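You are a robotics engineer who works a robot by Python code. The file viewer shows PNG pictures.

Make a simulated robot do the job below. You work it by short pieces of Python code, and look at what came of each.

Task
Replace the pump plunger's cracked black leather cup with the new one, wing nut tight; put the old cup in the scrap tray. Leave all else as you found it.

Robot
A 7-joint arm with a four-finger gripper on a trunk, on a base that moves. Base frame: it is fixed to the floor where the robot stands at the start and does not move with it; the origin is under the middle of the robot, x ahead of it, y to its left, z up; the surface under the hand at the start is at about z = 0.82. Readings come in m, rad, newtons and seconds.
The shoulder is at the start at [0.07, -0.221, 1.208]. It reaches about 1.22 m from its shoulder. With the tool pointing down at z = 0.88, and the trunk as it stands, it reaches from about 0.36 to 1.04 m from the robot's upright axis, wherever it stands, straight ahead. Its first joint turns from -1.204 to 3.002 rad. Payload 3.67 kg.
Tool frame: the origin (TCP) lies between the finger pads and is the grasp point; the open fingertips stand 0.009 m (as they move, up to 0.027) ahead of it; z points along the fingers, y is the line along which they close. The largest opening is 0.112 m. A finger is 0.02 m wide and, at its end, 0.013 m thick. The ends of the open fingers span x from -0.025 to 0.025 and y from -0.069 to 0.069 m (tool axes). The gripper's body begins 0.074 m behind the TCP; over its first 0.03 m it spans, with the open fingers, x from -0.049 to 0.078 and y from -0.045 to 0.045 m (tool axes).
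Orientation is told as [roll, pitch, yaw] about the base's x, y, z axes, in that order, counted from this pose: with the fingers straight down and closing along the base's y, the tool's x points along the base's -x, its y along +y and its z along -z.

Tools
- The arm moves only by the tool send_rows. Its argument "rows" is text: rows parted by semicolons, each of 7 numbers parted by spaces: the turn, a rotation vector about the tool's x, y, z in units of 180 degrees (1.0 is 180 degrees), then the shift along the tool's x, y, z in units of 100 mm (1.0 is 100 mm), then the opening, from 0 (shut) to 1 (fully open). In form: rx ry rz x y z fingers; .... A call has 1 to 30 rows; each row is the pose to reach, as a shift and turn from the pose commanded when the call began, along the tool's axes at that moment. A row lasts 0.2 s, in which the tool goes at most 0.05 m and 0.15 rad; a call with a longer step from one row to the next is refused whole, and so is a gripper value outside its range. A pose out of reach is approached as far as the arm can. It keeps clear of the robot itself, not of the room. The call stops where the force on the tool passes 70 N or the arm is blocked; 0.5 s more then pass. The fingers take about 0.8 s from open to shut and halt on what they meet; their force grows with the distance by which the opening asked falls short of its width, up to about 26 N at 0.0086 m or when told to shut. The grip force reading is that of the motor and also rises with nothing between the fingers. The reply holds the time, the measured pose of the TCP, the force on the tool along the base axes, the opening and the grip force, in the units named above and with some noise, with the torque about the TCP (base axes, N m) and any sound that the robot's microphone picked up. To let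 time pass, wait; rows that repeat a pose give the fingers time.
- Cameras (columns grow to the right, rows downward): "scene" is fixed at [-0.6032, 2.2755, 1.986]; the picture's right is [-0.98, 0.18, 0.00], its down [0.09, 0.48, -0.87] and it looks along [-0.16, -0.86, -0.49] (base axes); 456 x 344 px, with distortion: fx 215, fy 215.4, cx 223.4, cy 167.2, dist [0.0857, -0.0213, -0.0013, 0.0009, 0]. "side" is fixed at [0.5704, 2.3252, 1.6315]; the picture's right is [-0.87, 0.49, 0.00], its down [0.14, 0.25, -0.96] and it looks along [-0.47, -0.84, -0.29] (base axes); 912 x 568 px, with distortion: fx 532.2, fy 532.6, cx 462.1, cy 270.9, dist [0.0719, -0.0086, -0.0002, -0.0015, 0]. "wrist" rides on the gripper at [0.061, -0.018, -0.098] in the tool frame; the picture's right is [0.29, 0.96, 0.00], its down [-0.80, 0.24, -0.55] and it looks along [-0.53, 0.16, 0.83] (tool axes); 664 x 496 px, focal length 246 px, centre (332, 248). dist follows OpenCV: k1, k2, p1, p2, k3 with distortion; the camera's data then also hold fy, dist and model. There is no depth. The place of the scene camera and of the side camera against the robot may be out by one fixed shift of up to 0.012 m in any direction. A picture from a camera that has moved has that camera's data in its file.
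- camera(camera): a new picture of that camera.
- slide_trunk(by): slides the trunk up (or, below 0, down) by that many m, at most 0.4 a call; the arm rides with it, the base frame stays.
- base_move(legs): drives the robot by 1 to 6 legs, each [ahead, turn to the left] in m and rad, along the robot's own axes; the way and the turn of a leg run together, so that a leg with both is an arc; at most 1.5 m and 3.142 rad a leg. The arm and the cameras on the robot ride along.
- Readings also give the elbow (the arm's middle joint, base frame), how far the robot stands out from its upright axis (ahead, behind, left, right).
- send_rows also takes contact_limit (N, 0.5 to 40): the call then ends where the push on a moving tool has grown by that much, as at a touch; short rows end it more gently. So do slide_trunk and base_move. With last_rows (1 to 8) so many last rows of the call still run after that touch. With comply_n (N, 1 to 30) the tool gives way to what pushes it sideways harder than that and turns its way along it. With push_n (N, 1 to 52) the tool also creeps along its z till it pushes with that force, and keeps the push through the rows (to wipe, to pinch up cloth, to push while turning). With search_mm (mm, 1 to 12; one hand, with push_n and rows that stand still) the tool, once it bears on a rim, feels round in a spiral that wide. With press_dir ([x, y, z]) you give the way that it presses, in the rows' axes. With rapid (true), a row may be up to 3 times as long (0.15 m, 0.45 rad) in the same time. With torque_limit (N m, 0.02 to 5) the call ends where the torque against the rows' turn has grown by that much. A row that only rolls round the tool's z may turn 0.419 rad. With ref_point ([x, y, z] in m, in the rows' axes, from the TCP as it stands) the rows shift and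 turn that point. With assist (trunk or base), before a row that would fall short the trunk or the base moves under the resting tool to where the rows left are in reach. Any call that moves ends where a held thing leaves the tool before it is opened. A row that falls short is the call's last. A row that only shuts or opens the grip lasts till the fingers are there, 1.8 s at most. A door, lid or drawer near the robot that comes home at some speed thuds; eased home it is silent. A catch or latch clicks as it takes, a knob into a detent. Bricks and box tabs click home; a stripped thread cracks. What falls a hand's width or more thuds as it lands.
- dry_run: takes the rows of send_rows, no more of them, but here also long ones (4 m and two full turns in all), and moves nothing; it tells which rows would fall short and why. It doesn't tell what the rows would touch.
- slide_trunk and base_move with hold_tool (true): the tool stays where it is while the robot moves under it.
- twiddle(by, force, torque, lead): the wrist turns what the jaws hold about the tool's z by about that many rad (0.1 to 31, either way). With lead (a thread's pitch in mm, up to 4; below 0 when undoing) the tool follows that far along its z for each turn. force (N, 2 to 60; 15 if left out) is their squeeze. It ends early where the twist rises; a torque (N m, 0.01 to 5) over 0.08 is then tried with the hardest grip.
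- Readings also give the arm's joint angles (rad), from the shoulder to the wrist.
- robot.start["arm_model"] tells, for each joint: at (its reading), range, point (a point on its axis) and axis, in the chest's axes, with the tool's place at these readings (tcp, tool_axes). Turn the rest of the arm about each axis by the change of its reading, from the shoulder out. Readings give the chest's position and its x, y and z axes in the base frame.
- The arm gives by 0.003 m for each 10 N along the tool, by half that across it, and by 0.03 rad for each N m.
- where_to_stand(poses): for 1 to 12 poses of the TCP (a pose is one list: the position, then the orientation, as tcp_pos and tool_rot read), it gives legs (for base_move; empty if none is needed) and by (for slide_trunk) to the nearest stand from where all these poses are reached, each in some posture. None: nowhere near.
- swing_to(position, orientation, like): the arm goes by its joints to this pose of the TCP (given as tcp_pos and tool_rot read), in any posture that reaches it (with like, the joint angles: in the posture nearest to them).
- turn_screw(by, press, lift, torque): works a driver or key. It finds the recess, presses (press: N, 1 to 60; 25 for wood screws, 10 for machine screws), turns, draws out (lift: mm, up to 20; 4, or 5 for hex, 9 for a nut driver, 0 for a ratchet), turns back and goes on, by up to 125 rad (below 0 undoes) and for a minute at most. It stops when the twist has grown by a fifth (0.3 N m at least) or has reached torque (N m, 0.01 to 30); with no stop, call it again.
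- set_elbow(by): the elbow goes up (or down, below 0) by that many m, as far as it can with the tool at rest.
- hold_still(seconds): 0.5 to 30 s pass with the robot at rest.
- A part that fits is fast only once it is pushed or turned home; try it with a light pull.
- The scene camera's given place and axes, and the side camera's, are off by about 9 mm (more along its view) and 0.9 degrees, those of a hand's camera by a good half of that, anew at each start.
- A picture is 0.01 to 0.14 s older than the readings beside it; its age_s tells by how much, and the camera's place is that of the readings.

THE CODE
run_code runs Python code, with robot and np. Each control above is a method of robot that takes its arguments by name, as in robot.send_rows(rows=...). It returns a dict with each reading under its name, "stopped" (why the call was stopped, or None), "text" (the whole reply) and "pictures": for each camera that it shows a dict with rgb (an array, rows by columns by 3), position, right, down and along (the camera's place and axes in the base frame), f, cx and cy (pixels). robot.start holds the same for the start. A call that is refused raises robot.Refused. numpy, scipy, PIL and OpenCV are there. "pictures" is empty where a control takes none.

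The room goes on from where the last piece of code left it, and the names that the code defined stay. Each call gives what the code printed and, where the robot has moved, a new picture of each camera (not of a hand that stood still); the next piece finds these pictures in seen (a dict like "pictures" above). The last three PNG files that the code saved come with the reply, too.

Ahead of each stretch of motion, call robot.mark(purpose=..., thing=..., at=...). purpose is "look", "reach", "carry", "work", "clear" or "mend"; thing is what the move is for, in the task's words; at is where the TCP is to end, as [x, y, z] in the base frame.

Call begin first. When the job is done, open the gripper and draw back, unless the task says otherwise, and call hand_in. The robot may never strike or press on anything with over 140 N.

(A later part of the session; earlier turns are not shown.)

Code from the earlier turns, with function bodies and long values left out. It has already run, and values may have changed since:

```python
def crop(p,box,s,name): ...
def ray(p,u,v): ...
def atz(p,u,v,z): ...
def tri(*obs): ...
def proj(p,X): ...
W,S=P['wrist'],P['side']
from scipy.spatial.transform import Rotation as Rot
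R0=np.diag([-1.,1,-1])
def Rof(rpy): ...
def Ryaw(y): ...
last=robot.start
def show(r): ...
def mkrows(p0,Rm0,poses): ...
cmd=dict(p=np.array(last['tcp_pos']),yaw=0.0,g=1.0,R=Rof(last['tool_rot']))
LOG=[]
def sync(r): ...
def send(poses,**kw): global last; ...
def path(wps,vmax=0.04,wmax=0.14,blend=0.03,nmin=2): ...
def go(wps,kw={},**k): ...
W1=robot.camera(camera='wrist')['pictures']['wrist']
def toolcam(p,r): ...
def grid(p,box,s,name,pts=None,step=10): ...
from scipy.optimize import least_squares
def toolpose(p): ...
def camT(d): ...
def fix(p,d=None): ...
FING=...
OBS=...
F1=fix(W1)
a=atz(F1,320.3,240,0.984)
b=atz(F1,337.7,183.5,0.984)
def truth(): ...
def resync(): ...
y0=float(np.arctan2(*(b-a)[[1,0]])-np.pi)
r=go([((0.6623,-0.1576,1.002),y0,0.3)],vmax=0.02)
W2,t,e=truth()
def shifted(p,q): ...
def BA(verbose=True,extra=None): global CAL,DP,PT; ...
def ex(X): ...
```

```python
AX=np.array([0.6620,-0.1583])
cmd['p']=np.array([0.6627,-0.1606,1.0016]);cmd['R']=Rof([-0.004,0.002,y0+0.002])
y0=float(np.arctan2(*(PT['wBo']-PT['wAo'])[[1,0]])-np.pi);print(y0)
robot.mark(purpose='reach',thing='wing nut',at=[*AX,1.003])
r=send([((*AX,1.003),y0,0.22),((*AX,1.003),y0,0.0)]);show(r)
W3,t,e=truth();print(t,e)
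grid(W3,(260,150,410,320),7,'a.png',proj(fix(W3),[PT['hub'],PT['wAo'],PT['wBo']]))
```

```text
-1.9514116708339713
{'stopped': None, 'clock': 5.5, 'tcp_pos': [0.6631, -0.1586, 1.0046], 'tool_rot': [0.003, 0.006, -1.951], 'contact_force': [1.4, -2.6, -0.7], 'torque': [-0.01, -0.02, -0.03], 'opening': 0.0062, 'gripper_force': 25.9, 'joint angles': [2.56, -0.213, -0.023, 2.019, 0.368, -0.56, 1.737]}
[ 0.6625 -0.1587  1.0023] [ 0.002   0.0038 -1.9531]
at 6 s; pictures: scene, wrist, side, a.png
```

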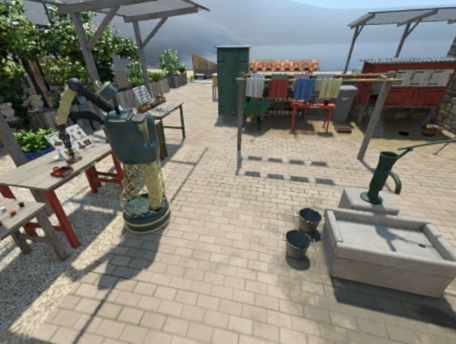

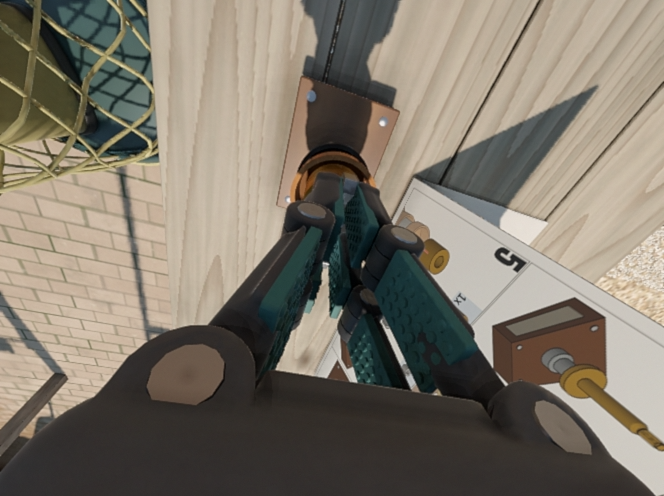

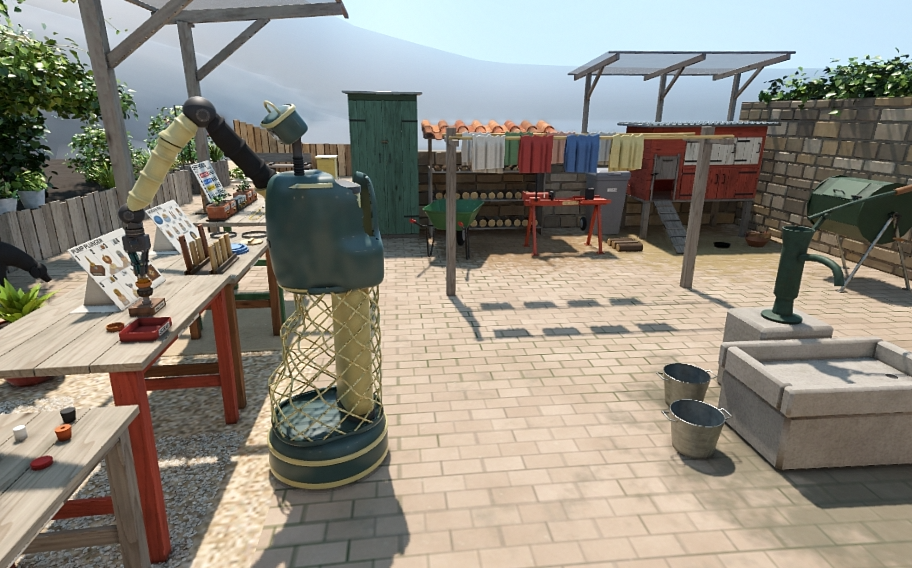

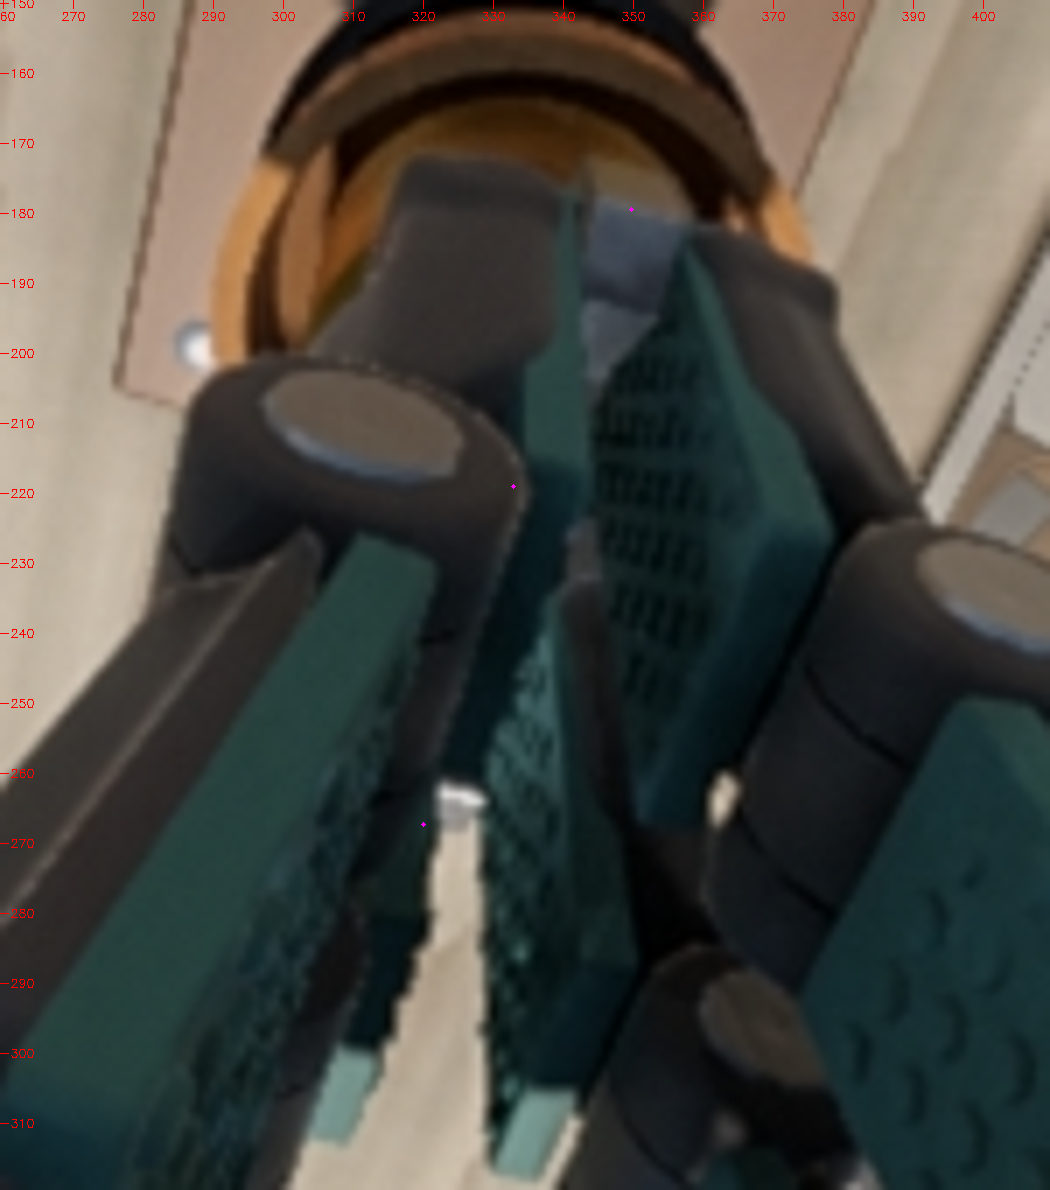

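```python
def roll(dyaw,dz=0,g=0.0,step=0.4,ease=True,pre=[],post=[],**kw):
    """pure roll about the tool axis; dz is rise in m"""
    global last
    n=1
    while True:
        w=np.array([min(1,(i+1)/2.,(n-i)/2.) if ease else 1 for i in range(n)])
        if w.sum()*step>=abs(dyaw)-1e-9: break
        n+=1
    f=np.cumsum(w)/w.sum()
    rows=pre+['0 0 %.5f 0 0 %.5f %.3f'%(-dyaw*k/np.pi,-dz*k*10,g) for k in f]+post
    r=robot.send_rows(rows='; '.join(rows),**kw);last=r;LOG.append(r)
    cmd['yaw']+=dyaw;cmd['g']=g
    if r['stopped'] or 'push_n' in kw:
        est=cmd['yaw'];sync(r)
    else: cmd['p']=cmd['p']+[0,0,dz];cmd['R']=Ryaw(cmd['yaw'])
    show(r);return r
robot.mark(purpose='work',thing='wing nut',at=[*AX,1.005])
r=roll(0.12,step=0.06,ease=False,torque_limit=1.5)
print(r['text'])
```

```text
{'stopped': None, 'clock': 6.2, 'tcp_pos': [0.6631, -0.1586, 1.0046], 'tool_rot': [0.004, 0.005, -1.835], 'contact_force': [2.2, -2.2, -0.4], 'torque': [-0.06, -0.02, -0.11], 'opening': 0.0062, 'gripper_force': 25.3, 'joint angles': [2.56, -0.192, -0.007, 2.019, 0.321, -0.552, 1.66]}
clock: 6.2
tcp_pos: [0.6631, -0.1586, 1.0046]
tool_rot: [0.004, 0.005, -1.835]
contact_force: [2.2, -2.2, -0.4]
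torque: [-0.06, -0.02, -0.11]
opening: 0.0062
gripper_force: 25.3
joint angles: [2.56, -0.192, -0.007, 2.019, 0.321, -0.552, 1.66]
elbow: [0.3824, -0.1209, 1.6145]
joints allow a turn about the tool's z of: [0.175, -5.934]
trunk travel left (down, up): [-0.656, 0.184]
robot x, y, heading: [0.0011, -0.0008, 0.001]
stands out: [0.724, 0.28, 0.3, 0.301]
chest position: [0.0001, -0.0015, 1.2067]
chest axes: [[1.0, -0.0001, -0.0004], [0.0001, 1.0, 0.0006], [0.0004, -0.0006, 1.0]]
at 6 s; pictures: scene, wrist, side
```

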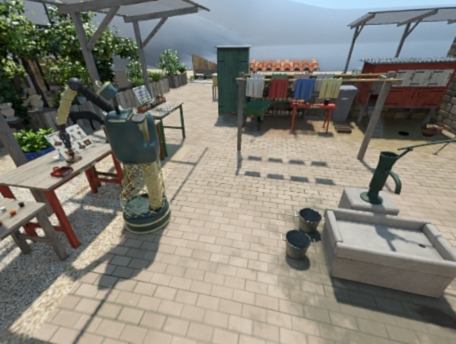

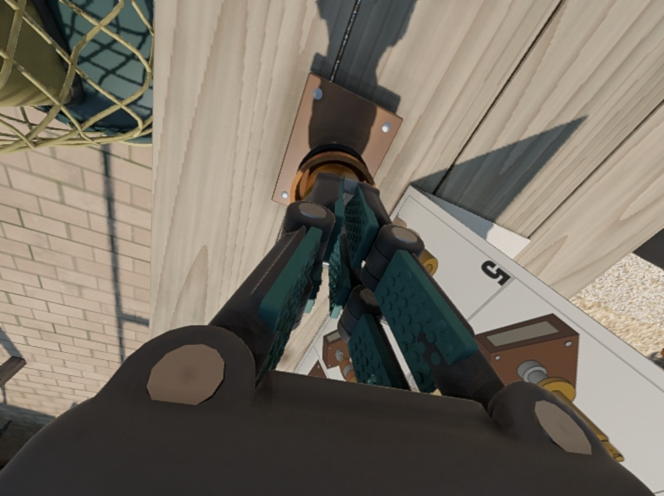

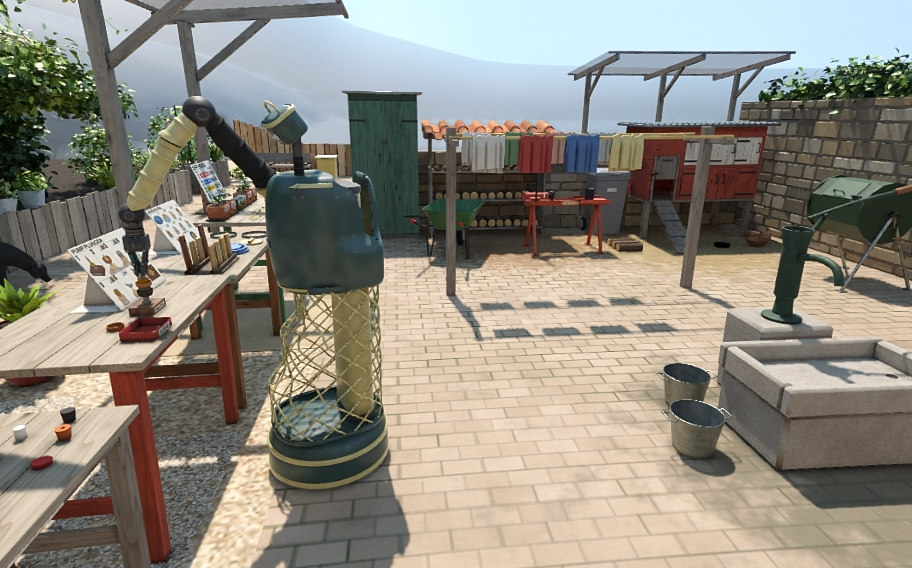

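```python
r=roll(4.3,dz=0.0022,step=0.38,torque_limit=1.0)
print(r['text'])
W4,t,e=truth();print(t,e)
grid(W4,(260,130,410,300),7,'a.png')
```

```text
{'stopped': None, 'clock': 9.2, 'tcp_pos': [0.6627, -0.158, 1.0046], 'tool_rot': [0.0, 0.008, 2.473], 'contact_force': [1.2, -4.9, -1.9], 'torque': [-0.15, -0.02, -0.03], 'opening': 0.0062, 'gripper_force': 25.5, 'joint angles': [2.328, 0.545, 0.628, 2.018, -1.107, -0.935, -1.463]}
clock: 9.2
tcp_pos: [0.6627, -0.158, 1.0046]
tool_rot: [0.0, 0.008, 2.473]
contact_force: [1.2, -4.9, -1.9]
torque: [-0.15, -0.02, -0.03]
opening: 0.0062
gripper_force: 25.5
joint angles: [2.328, 0.545, 0.628, 2.018, -1.107, -0.935, -1.463]
elbow: [0.422, -0.4753, 1.4993]
joints allow a turn about the tool's z of: [4.538, -1.571]
trunk travel left (down, up): [-0.656, 0.184]
robot x, y, heading: [0.0011, -0.0008, 0.001]
stands out: [0.745, 0.28, 0.3, 0.568]
chest position: [0.0006, -0.0009, 1.2075]
chest axes: [[1.0, -0.0003, -0.0003], [0.0003, 1.0, 0.0009], [0.0003, -0.0009, 1.0]]
[ 0.6623 -0.1577  1.0047] [0.0013 0.0043 2.4692]
at 9 s; pictures: scene, wrist, side, a.png
```

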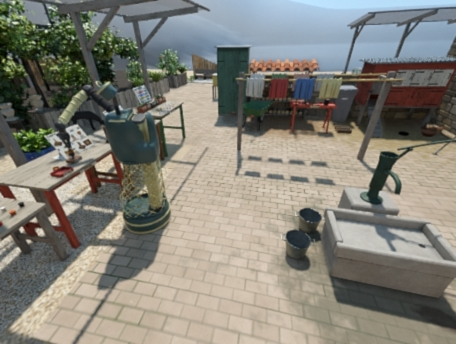

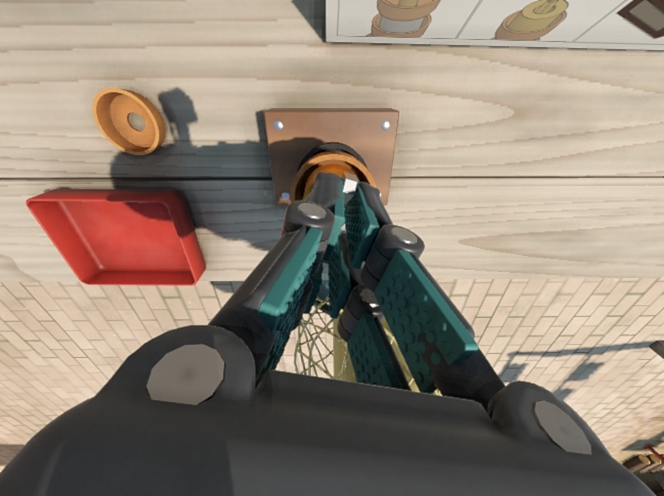

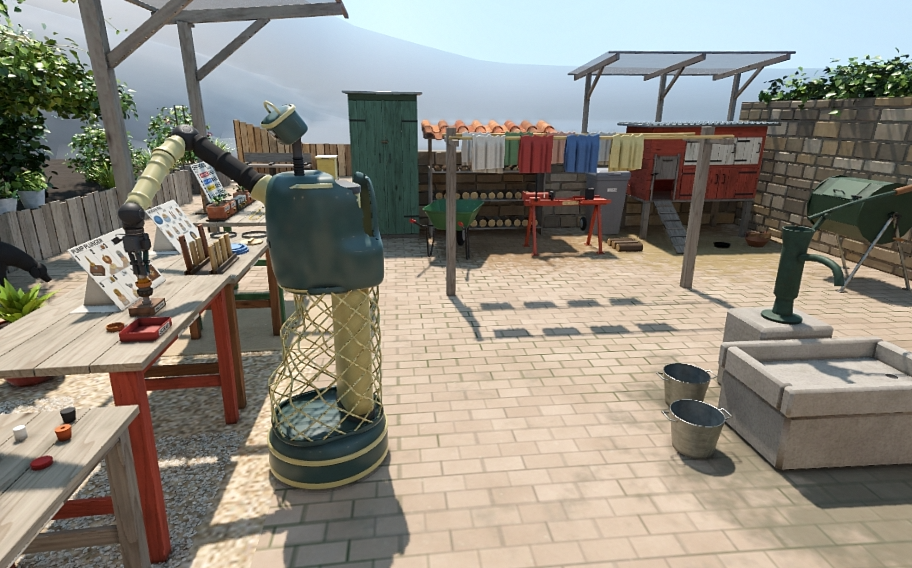

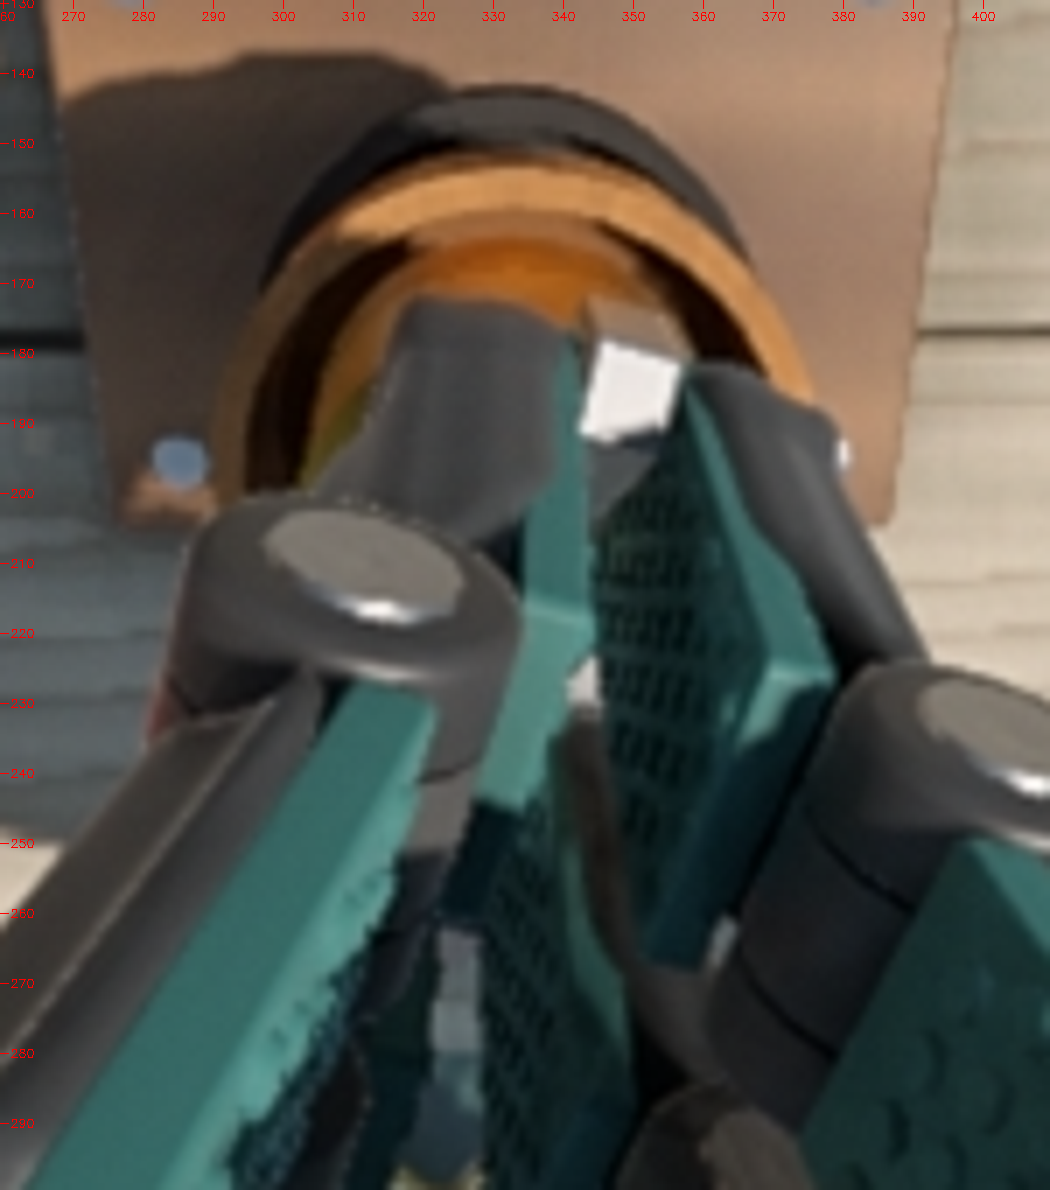

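```python
def regrip(back,dp=(0,0,0),g=0.66,step=0.4):
    """open clear of the wings, roll by 'back' (yaw), shut"""
    global last
    n=1
    while True:
        w=np.array([min(1,(i+1)/2.,(n-i)/2.) for i in range(n)])
        if w.sum()*step>=abs(back): break
        n+=1
    f=np.cumsum(w)/w.sum();t=cmd['R'].T@np.array(dp,float)*10
    rows=['0 0 0 0 0 0 %.3f'%g]+['0 0 %.5f %.5f %.5f %.5f %.3f'%(-back*k/np.pi,*(t*k),g) for k in f]+['0 0 %.5f %.5f %.5f %.5f 0'%(-back/np.pi,*t)]
    r=robot.send_rows(rows='; '.join(rows));last=r;LOG.append(r)
    cmd['yaw']+=back;cmd['g']=0;cmd['p']=cmd['p']+dp;cmd['R']=Ryaw(cmd['yaw']);show(r);return r
robot.mark(purpose='work',thing='wing nut',at=[*AX,1.007])
r=regrip(-np.pi,(0.0003,-0.0005,-0.0006))
W5,t,e=truth();print(t,e)
if not r['stopped'] and 0.004<r['opening']<0.008:
    r=roll(np.pi,dz=0.0023,step=0.4,torque_limit=1.0)
    W6,t,e=truth();print(t,e)
    grid(W6,(260,130,410,300),7,'a.png')
print(cmd)
```

```text
{'stopped': None, 'clock': 13.6, 'tcp_pos': [0.6624, -0.158, 1.0049], 'tool_rot': [0.005, -0.002, -0.675], 'contact_force': [-0.8, -0.2, 0.1], 'torque': [0.05, 0.0, -0.03], 'opening': 0.0062, 'gripper_force': 24.8, 'joint angles': [2.55, 0.019, 0.143, 2.019, -0.182, -0.541, 0.937]}
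[ 0.663  -0.1581  1.0044] [ 0.0052 -0.0018 -0.675 ]
{'stopped': None, 'clock': 15.7, 'tcp_pos': [0.6645, -0.1593, 1.0052], 'tool_rot': [0.002, 0.005, 2.469], 'contact_force': [2.0, -1.2, -4.8], 'torque': [-0.05, -0.14, -0.02], 'opening': 0.0062, 'gripper_force': 25.4, 'joint angles': [2.327, 0.55, 0.634, 2.016, -1.108, -0.942, -1.461]}
[ 0.6634 -0.1573  1.006 ] [0.0022 0.0041 2.4686]
{'p': array([ 0.6623, -0.1588,  1.0069]), 'yaw': 2.4685883291660287, 'g': 0.0, 'R': array([[ 0.782 , -0.6233,  0.    ],
       [-0.6233, -0.782 ,  0.    ],
       [ 0.    ,  0.    , -1.    ]])}
at 16 s; pictures: scene, wrist, side, a.png
```

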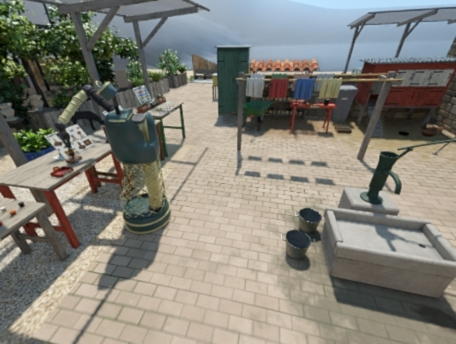

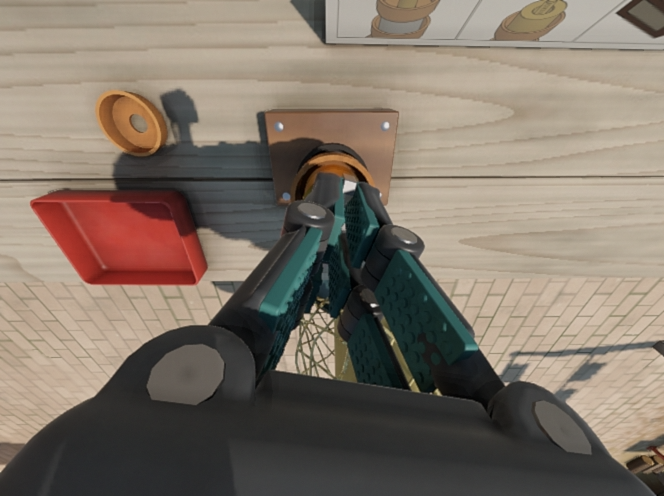

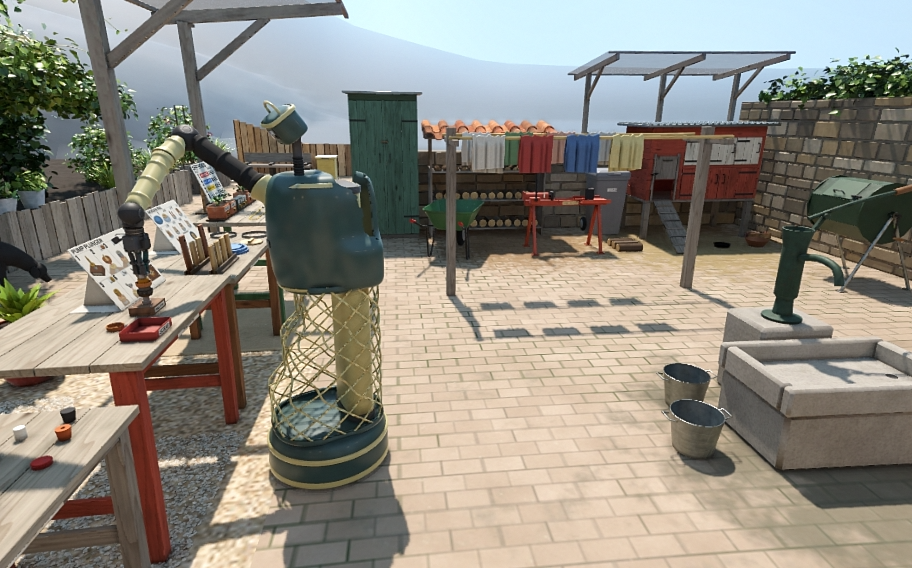

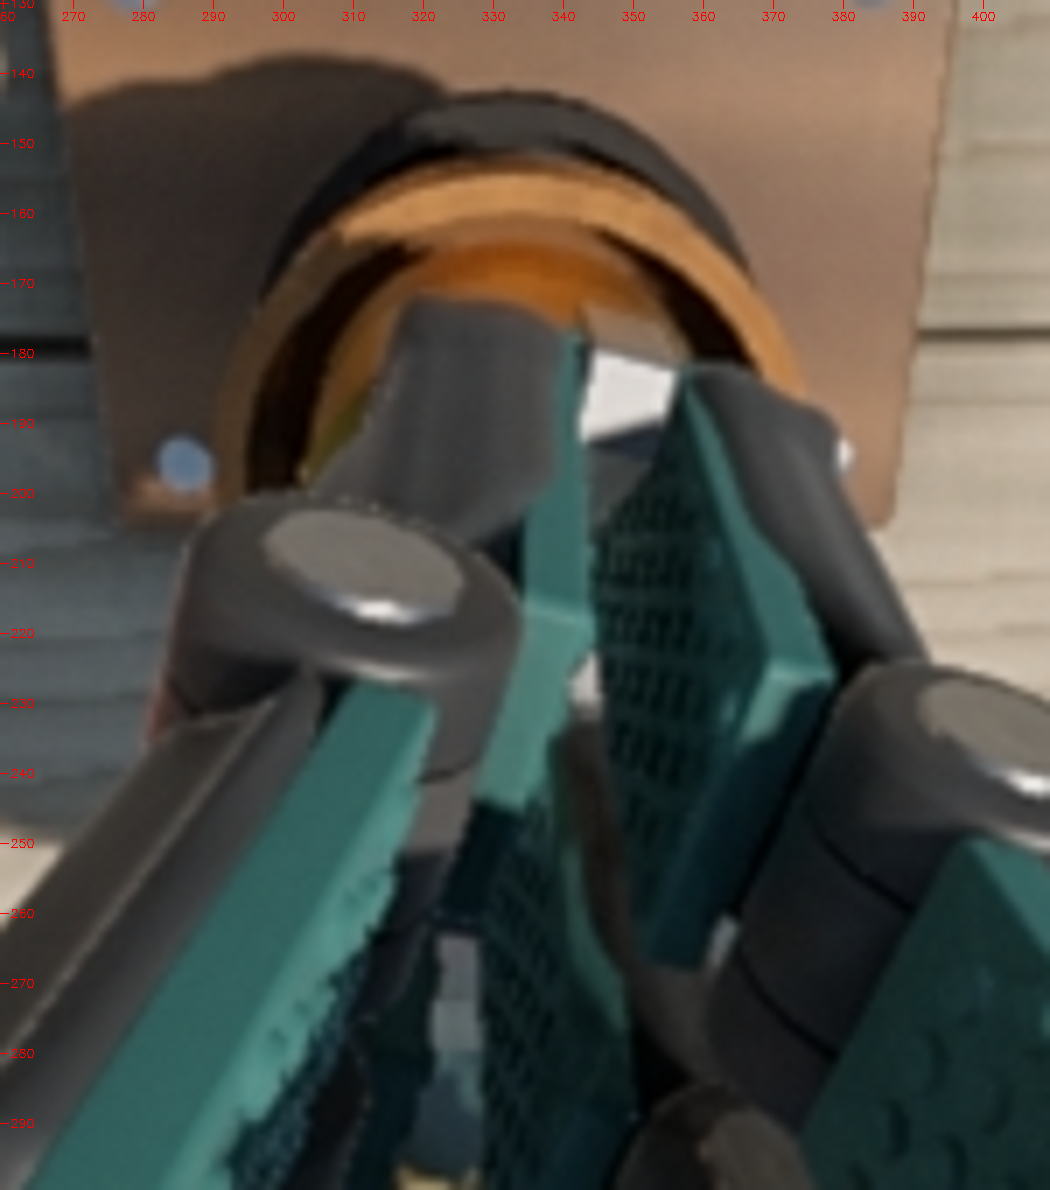

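```python
turned=0.12+4.3+np.pi
WS=[]
def undo_cycle():
    global turned
    r=regrip(-np.pi,(0,0,-0.0014))
    WS.append(truth()[0])
    if r['stopped'] or not 0.004<r['opening']<0.008: return 'odd'
    r=roll(np.pi,dz=0.0023,step=0.4,torque_limit=1.0);turned+=np.pi
    p,t,e=truth();WS.append(p);print('turns',turned/2/np.pi,t,cmd['p'])
    if r['stopped']: return 'odd'
    return 'free' if r['contact_force'][2]>-2.3 else 'held'
for i in range(3):
    st=undo_cycle();print(st)
    if st!='held':break
grid(WS[-1],(260,130,410,300),7,'a.png')
```

```text
{'stopped': None, 'clock': 20.1, 'tcp_pos': [0.663, -0.1585, 1.0047], 'tool_rot': [0.001, 0.0, -0.672], 'contact_force': [-1.3, 0.0, 1.5], 'torque': [-0.04, -0.1, -0.02], 'opening': 0.0062, 'gripper_force': 25.2, 'joint angles': [2.548, 0.023, 0.148, 2.018, -0.199, -0.546, 0.951]}
{'stopped': None, 'clock': 22.2, 'tcp_pos': [0.6637, -0.1586, 1.0079], 'tool_rot': [0.003, 0.008, 2.476], 'contact_force': [3.8, -3.0, -1.1], 'torque': [-0.12, -0.17, -0.05], 'opening': 0.0062, 'gripper_force': 25.5, 'joint angles': [2.327, 0.55, 0.635, 2.016, -1.108, -0.948, -1.468]}
turns 1.7034648484661774 [ 0.6636 -0.1574  1.0064] [ 0.6623 -0.1588  1.0078]
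free
at 22 s; pictures: scene, wrist, side, a.png
```

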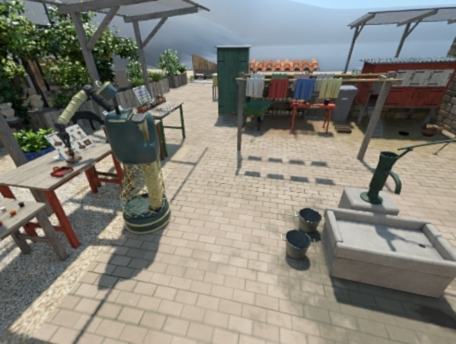

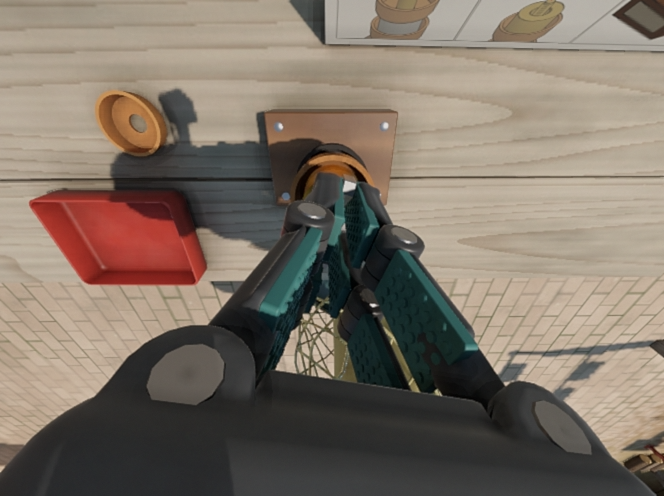

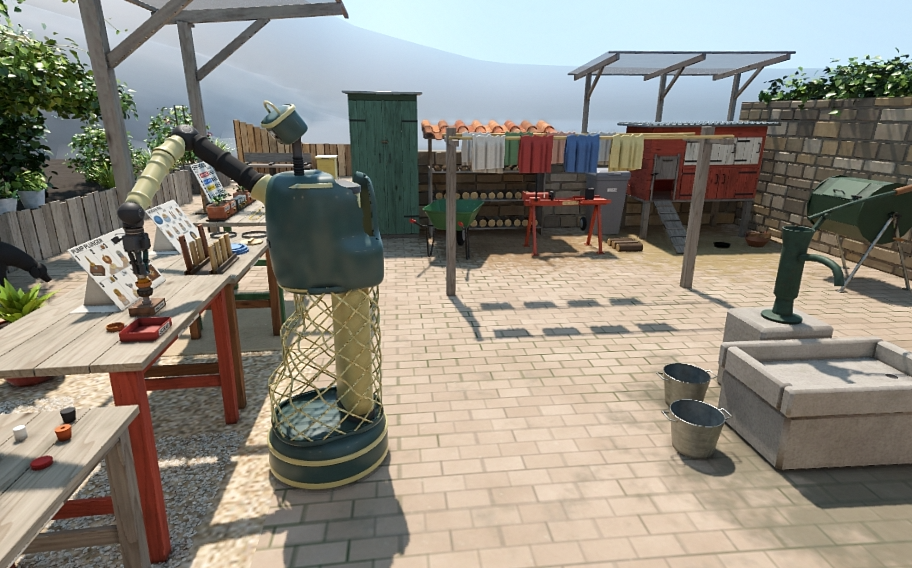

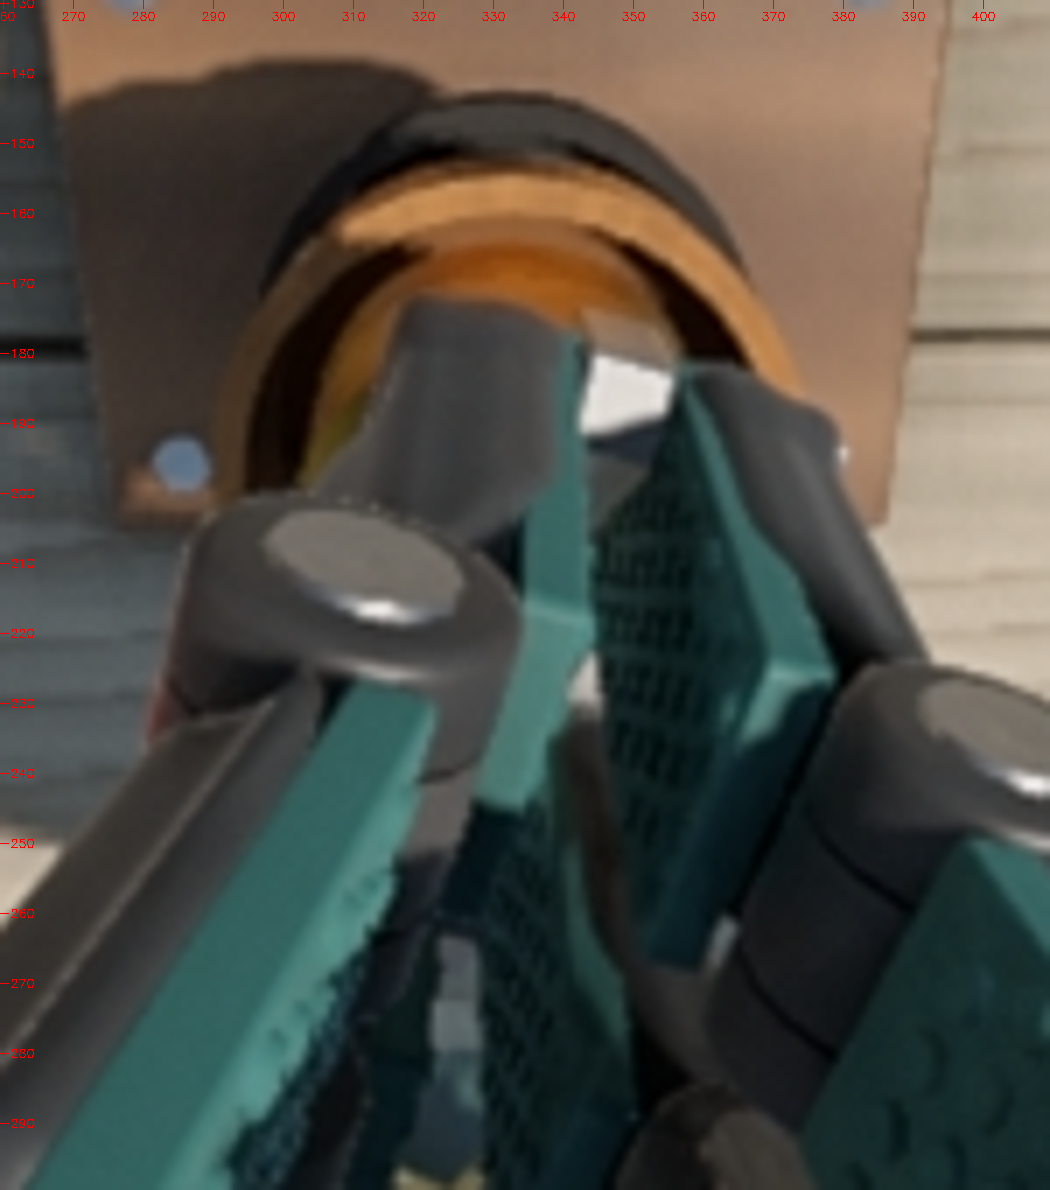

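```python
robot.mark(purpose='work',thing='wing nut',at=[*AX,1.03])
p0=cmd['p'].copy()
r=send([(p0+[0.0002,-0.0002,dz],cmd['yaw'],0) for dz in(0.001,0.002,0.003,0.005,0.009,0.014,0.019,0.024)],contact_limit=5);show(r);print(r['text'])
W7,t,e=truth();print(t,e)
grid(W7,(260,130,410,300),7,'a.png')
```

```text
{'stopped': "stopped in row 3: the force on the tool changed by as much as was asked; the commanded pose now lies on the row's line, as far along as the tool got", 'clock': 23.3, 'tcp_pos': [0.6637, -0.1586, 1.0079], 'tool_rot': [0.003, 0.007, 2.481], 'contact_force': [1.4, -2.1, 0.3], 'torque': [-0.01, 0.01, 0.04], 'opening': 0.0062, 'gripper_force': 25.4, 'joint angles': [2.327, 0.55, 0.635, 2.016, -1.108, -0.946, -1.471]}
clock: 23.3
tcp_pos: [0.6637, -0.1586, 1.0079]
tool_rot: [0.003, 0.007, 2.481]
contact_force: [1.4, -2.1, 0.3]
torque: [-0.01, 0.01, 0.04]
opening: 0.0062
gripper_force: 25.4
joint angles: [2.327, 0.55, 0.635, 2.016, -1.108, -0.946, -1.471]
elbow: [0.4231, -0.4741, 1.4988]
joints allow a turn about the tool's z of: [4.538, -1.571]
trunk travel left (down, up): [-0.656, 0.184]
robot x, y, heading: [0.0011, -0.0008, 0.001]
stands out: [0.746, 0.28, 0.3, 0.57]
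chest position: [0.0013, -0.0012, 1.2073]
chest axes: [[1.0, 0.0, -0.0005], [0.0, 1.0, 0.0006], [0.0005, -0.0006, 1.0]]
stopped in row 3: the force on the tool changed by as much as was asked; the commanded pose now lies on the row's line, as far along as the tool got
[ 0.6645 -0.1574  1.0063] [0.003  0.0066 2.4787]
at 23 s; pictures: scene, wrist, side, a.png
```

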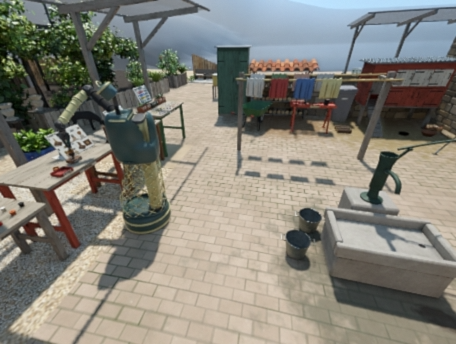

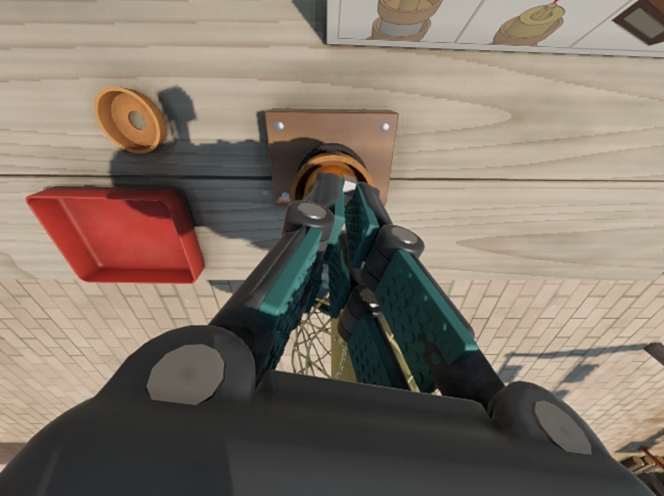

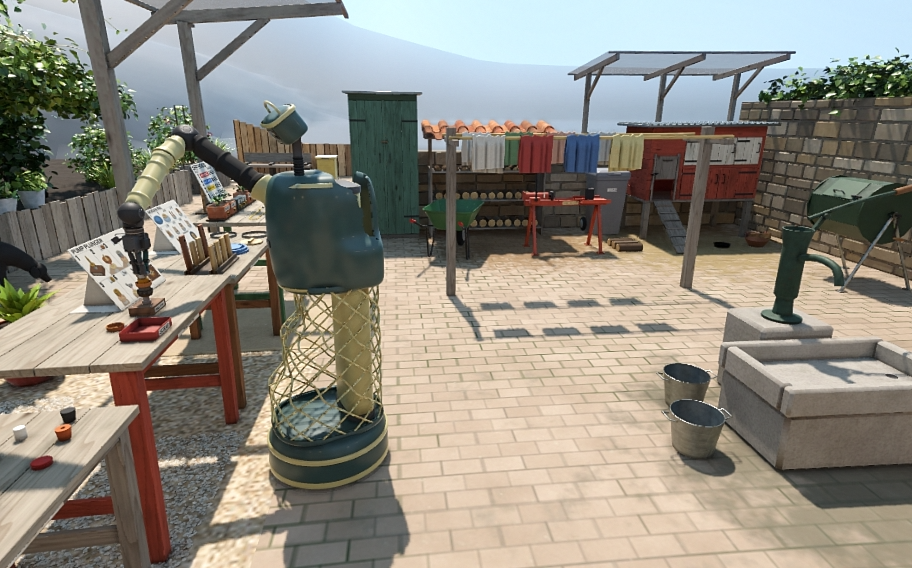

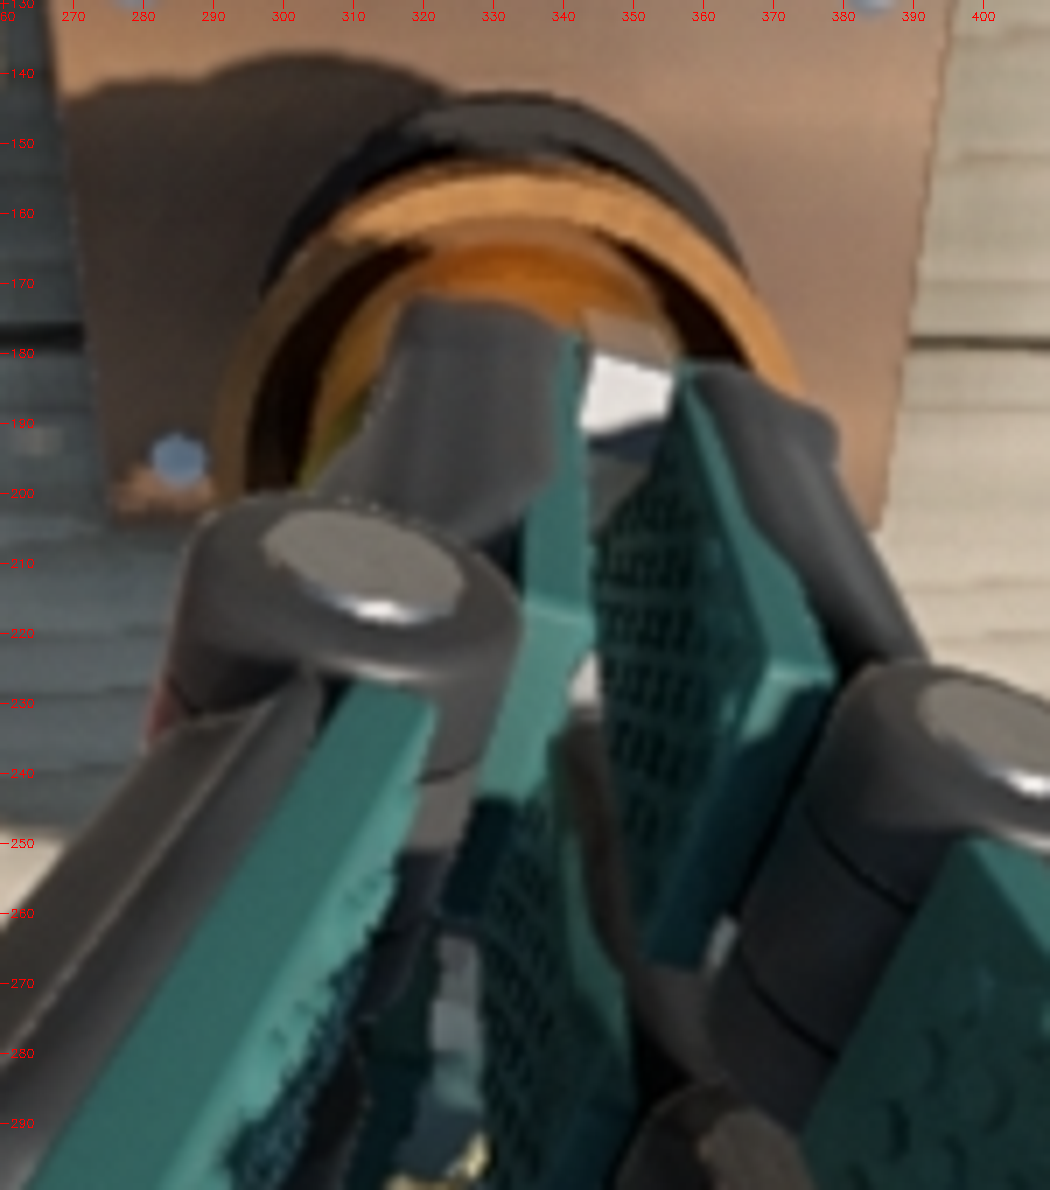

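```python
cmd['p']=np.array([0.6627,-0.159,1.0072]);cmd['yaw']=2.476;cmd['R']=Ryaw(2.476)
def undo_cycle(dz0=-0.0020):
    global turned
    r=regrip(-np.pi,(0,0,dz0));f0=r['contact_force'][2]
    WS.append(truth()[0])
    if r['stopped'] or not 0.004<r['opening']<0.008: return 'odd'
    r=roll(np.pi,dz=0.0029,step=0.4,torque_limit=1.0);turned+=np.pi
    p,t,e=truth();WS.append(p);print('turns',turned/2/np.pi,t,cmd['p'])
    if r['stopped']: return 'odd'
    return 'free' if r['contact_force'][2]>-2.0 else 'held'
robot.mark(purpose='work',thing='wing nut',at=[*AX,1.01])
for i in range(3):
    st=undo_cycle(-0.0003 if i==0 else -0.002);print(st)
    if st!='held':break
grid(WS[-1],(260,130,410,300),7,'a.png')
```

```text
{'stopped': None, 'clock': 27.0, 'tcp_pos': [0.6633, -0.1586, 1.0069], 'tool_rot': [0.002, -0.001, -0.673], 'contact_force': [1.5, 0.8, -0.6], 'torque': [0.02, 0.0, -0.03], 'opening': 0.0062, 'gripper_force': 25.4, 'joint angles': [2.552, 0.03, 0.152, 2.018, -0.209, -0.548, 0.963]}
{'stopped': None, 'clock': 29.2, 'tcp_pos': [0.6629, -0.158, 1.0087], 'tool_rot': [0.002, 0.004, 2.476], 'contact_force': [0.9, -1.6, -7.1], 'torque': [-0.14, -0.25, -0.03], 'opening': 0.0062, 'gripper_force': 25.4, 'joint angles': [2.328, 0.552, 0.637, 2.018, -1.105, -0.948, -1.468]}
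turns 2.203464848466177 [ 0.6628 -0.1572  1.0072] [ 0.6627 -0.159   1.0098]
held
{'stopped': None, 'clock': 33.5, 'tcp_pos': [0.6619, -0.1578, 1.0072], 'tool_rot': [0.005, -0.003, -0.669], 'contact_force': [-0.6, -0.3, 0.7], 'torque': [0.02, 0.07, 0.03], 'opening': 0.0062, 'gripper_force': 25.6, 'joint angles': [2.553, 0.023, 0.148, 2.019, -0.197, -0.545, 0.949]}
{'stopped': None, 'clock': 35.7, 'tcp_pos': [0.664, -0.1578, 1.0082], 'tool_rot': [0.0, 0.006, 2.475], 'contact_force': [3.8, -1.4, -8.3], 'torque': [-0.03, -0.05, -0.05], 'opening': 0.0062, 'gripper_force': 25.0, 'joint angles': [2.328, 0.555, 0.637, 2.018, -1.108, -0.948, -1.468]}
turns 2.7034648484661776 [ 0.6646 -0.1582  1.007 ] [ 0.6627 -0.159   1.0107]
held
{'stopped': None, 'clock': 40.9, 'tcp_pos': [0.6634, -0.1587, 1.0098], 'tool_rot': [-0.001, -0.002, -0.672], 'contact_force': [-0.7, -1.4, 0.4], 'torque': [-0.02, -0.02, -0.01], 'opening': 0.0062, 'gripper_force': 25.5, 'joint angles': [2.553, 0.021, 0.147, 2.016, -0.194, -0.552, 0.949]}
{'stopped': None, 'clock': 43.2, 'tcp_pos': [0.6631, -0.1587, 1.0097], 'tool_rot': [-0.001, 0.004, 2.471], 'contact_force': [1.7, -2.5, -4.4], 'torque': [-0.09, -0.18, -0.08], 'opening': 0.0062, 'gripper_force': 25.4, 'joint angles': [2.33, 0.555, 0.639, 2.016, -1.105, -0.949, -1.466]}
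turns 3.2034648484661776 [ 0.6622 -0.1572  1.01  ] [ 0.6627 -0.159   1.0116]
held
at 43 s; pictures: scene, wrist, side, a.png
```

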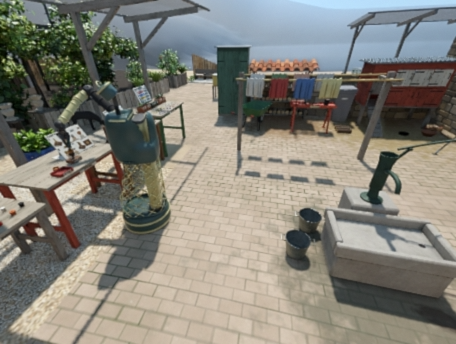

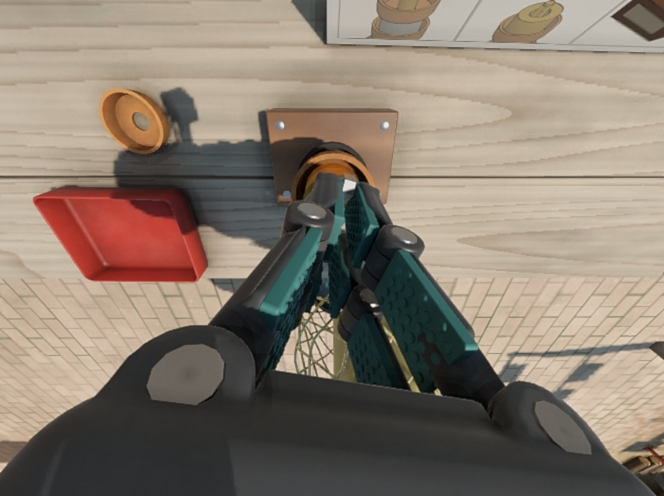

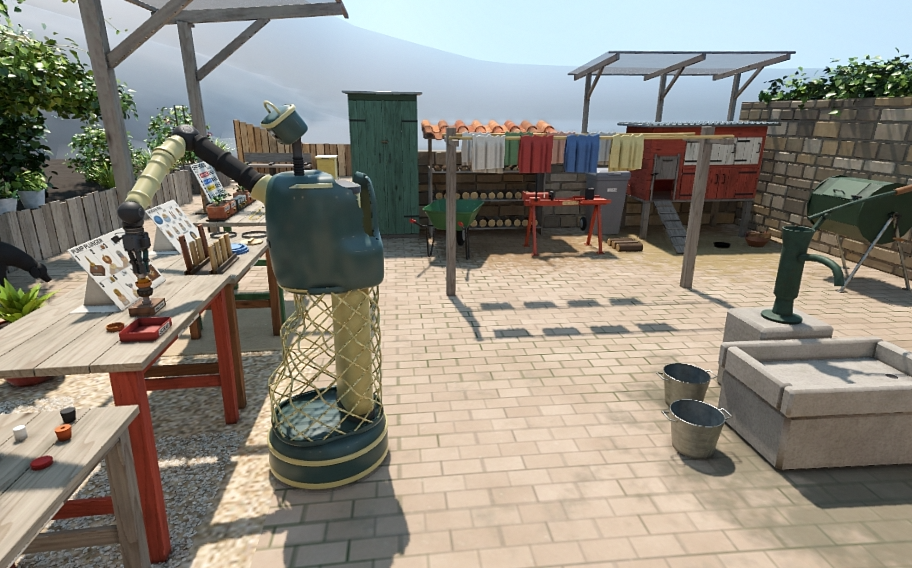

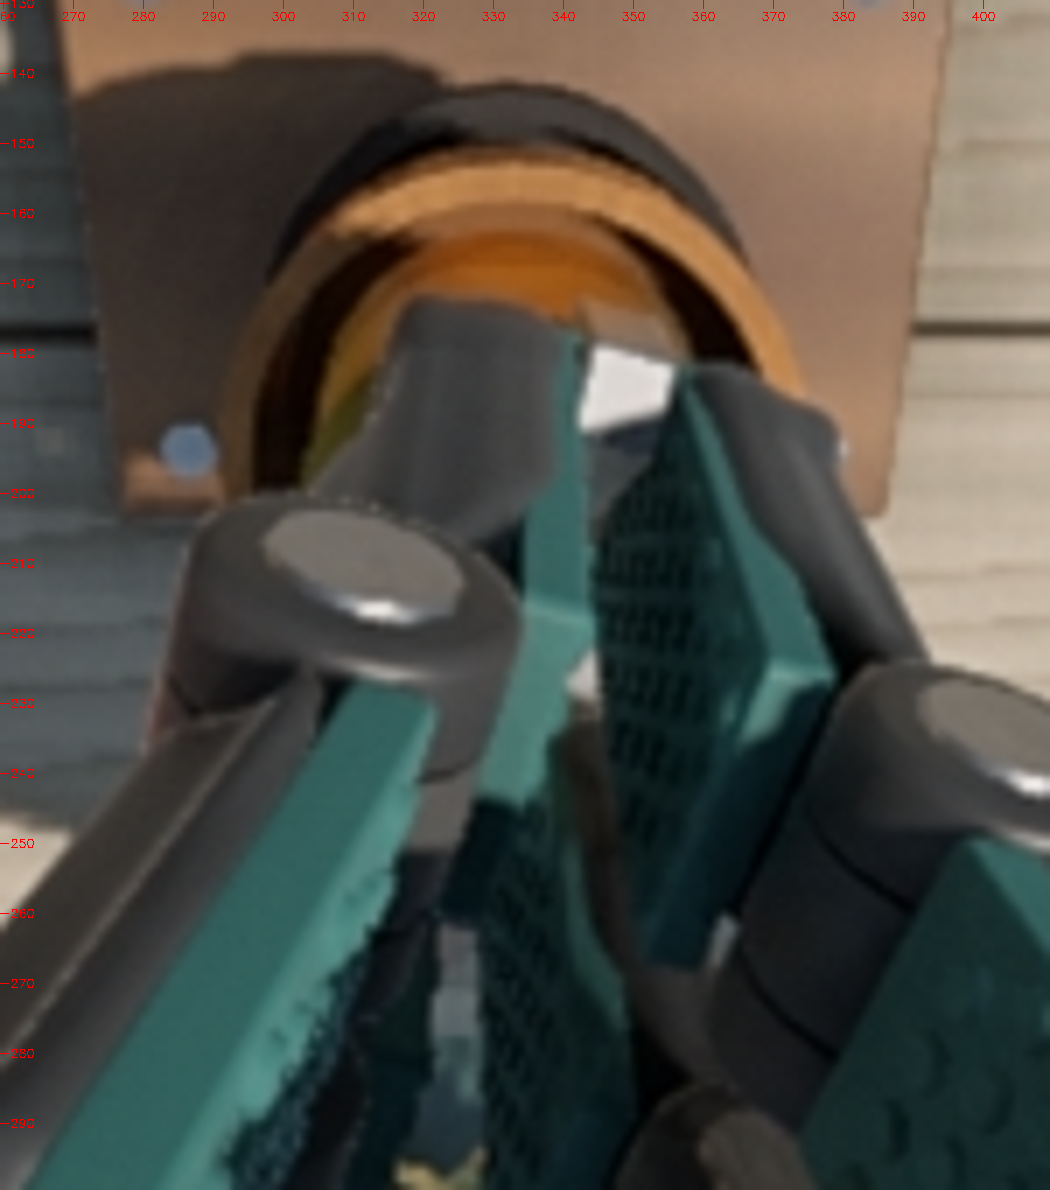

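```python
for i in range(3):
    st=undo_cycle(-0.0023);print(st)
    if st!='held':break
grid(WS[-1],(260,130,410,300),7,'a.png')
```

```text
{'stopped': None, 'clock': 47.5, 'tcp_pos': [0.6615, -0.1577, 1.0096], 'tool_rot': [-0.001, 0.003, -0.671], 'contact_force': [-3.7, -2.0, 0.9], 'torque': [-0.09, 0.05, 0.0], 'opening': 0.0062, 'gripper_force': 25.2, 'joint angles': [2.553, 0.03, 0.154, 2.016, -0.206, -0.559, 0.956]}
{'stopped': None, 'clock': 49.7, 'tcp_pos': [0.6646, -0.1606, 1.0111], 'tool_rot': [-0.002, 0.005, 2.47], 'contact_force': [3.1, -0.7, -8.0], 'torque': [-0.08, -0.06, -0.02], 'opening': 0.0062, 'gripper_force': 25.5, 'joint angles': [2.332, 0.559, 0.641, 2.018, -1.107, -0.949, -1.466]}
turns 3.7034648484661776 [ 0.6637 -0.1576  1.0097] [ 0.6627 -0.159   1.0122]
held
{'stopped': None, 'clock': 54.1, 'tcp_pos': [0.6621, -0.1586, 1.01], 'tool_rot': [0.0, -0.003, -0.673], 'contact_force': [-0.3, 0.2, 0.5], 'torque': [0.02, 0.02, -0.02], 'opening': 0.0062, 'gripper_force': 25.6, 'joint angles': [2.557, 0.023, 0.148, 2.016, -0.194, -0.555, 0.949]}
{'stopped': None, 'clock': 56.4, 'tcp_pos': [0.6627, -0.1591, 1.0147], 'tool_rot': [-0.006, 0.0, 2.474], 'contact_force': [0.8, -2.8, 0.9], 'torque': [-0.04, -0.08, 0.03], 'opening': 0.0062, 'gripper_force': 25.2, 'joint angles': [2.325, 0.569, 0.654, 2.016, -1.108, -0.963, -1.468]}
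turns 4.203464848466178 [ 0.6636 -0.1578  1.0139] [ 0.6627 -0.159   1.0128]
free
at 56 s; pictures: scene, wrist, side, a.png
```

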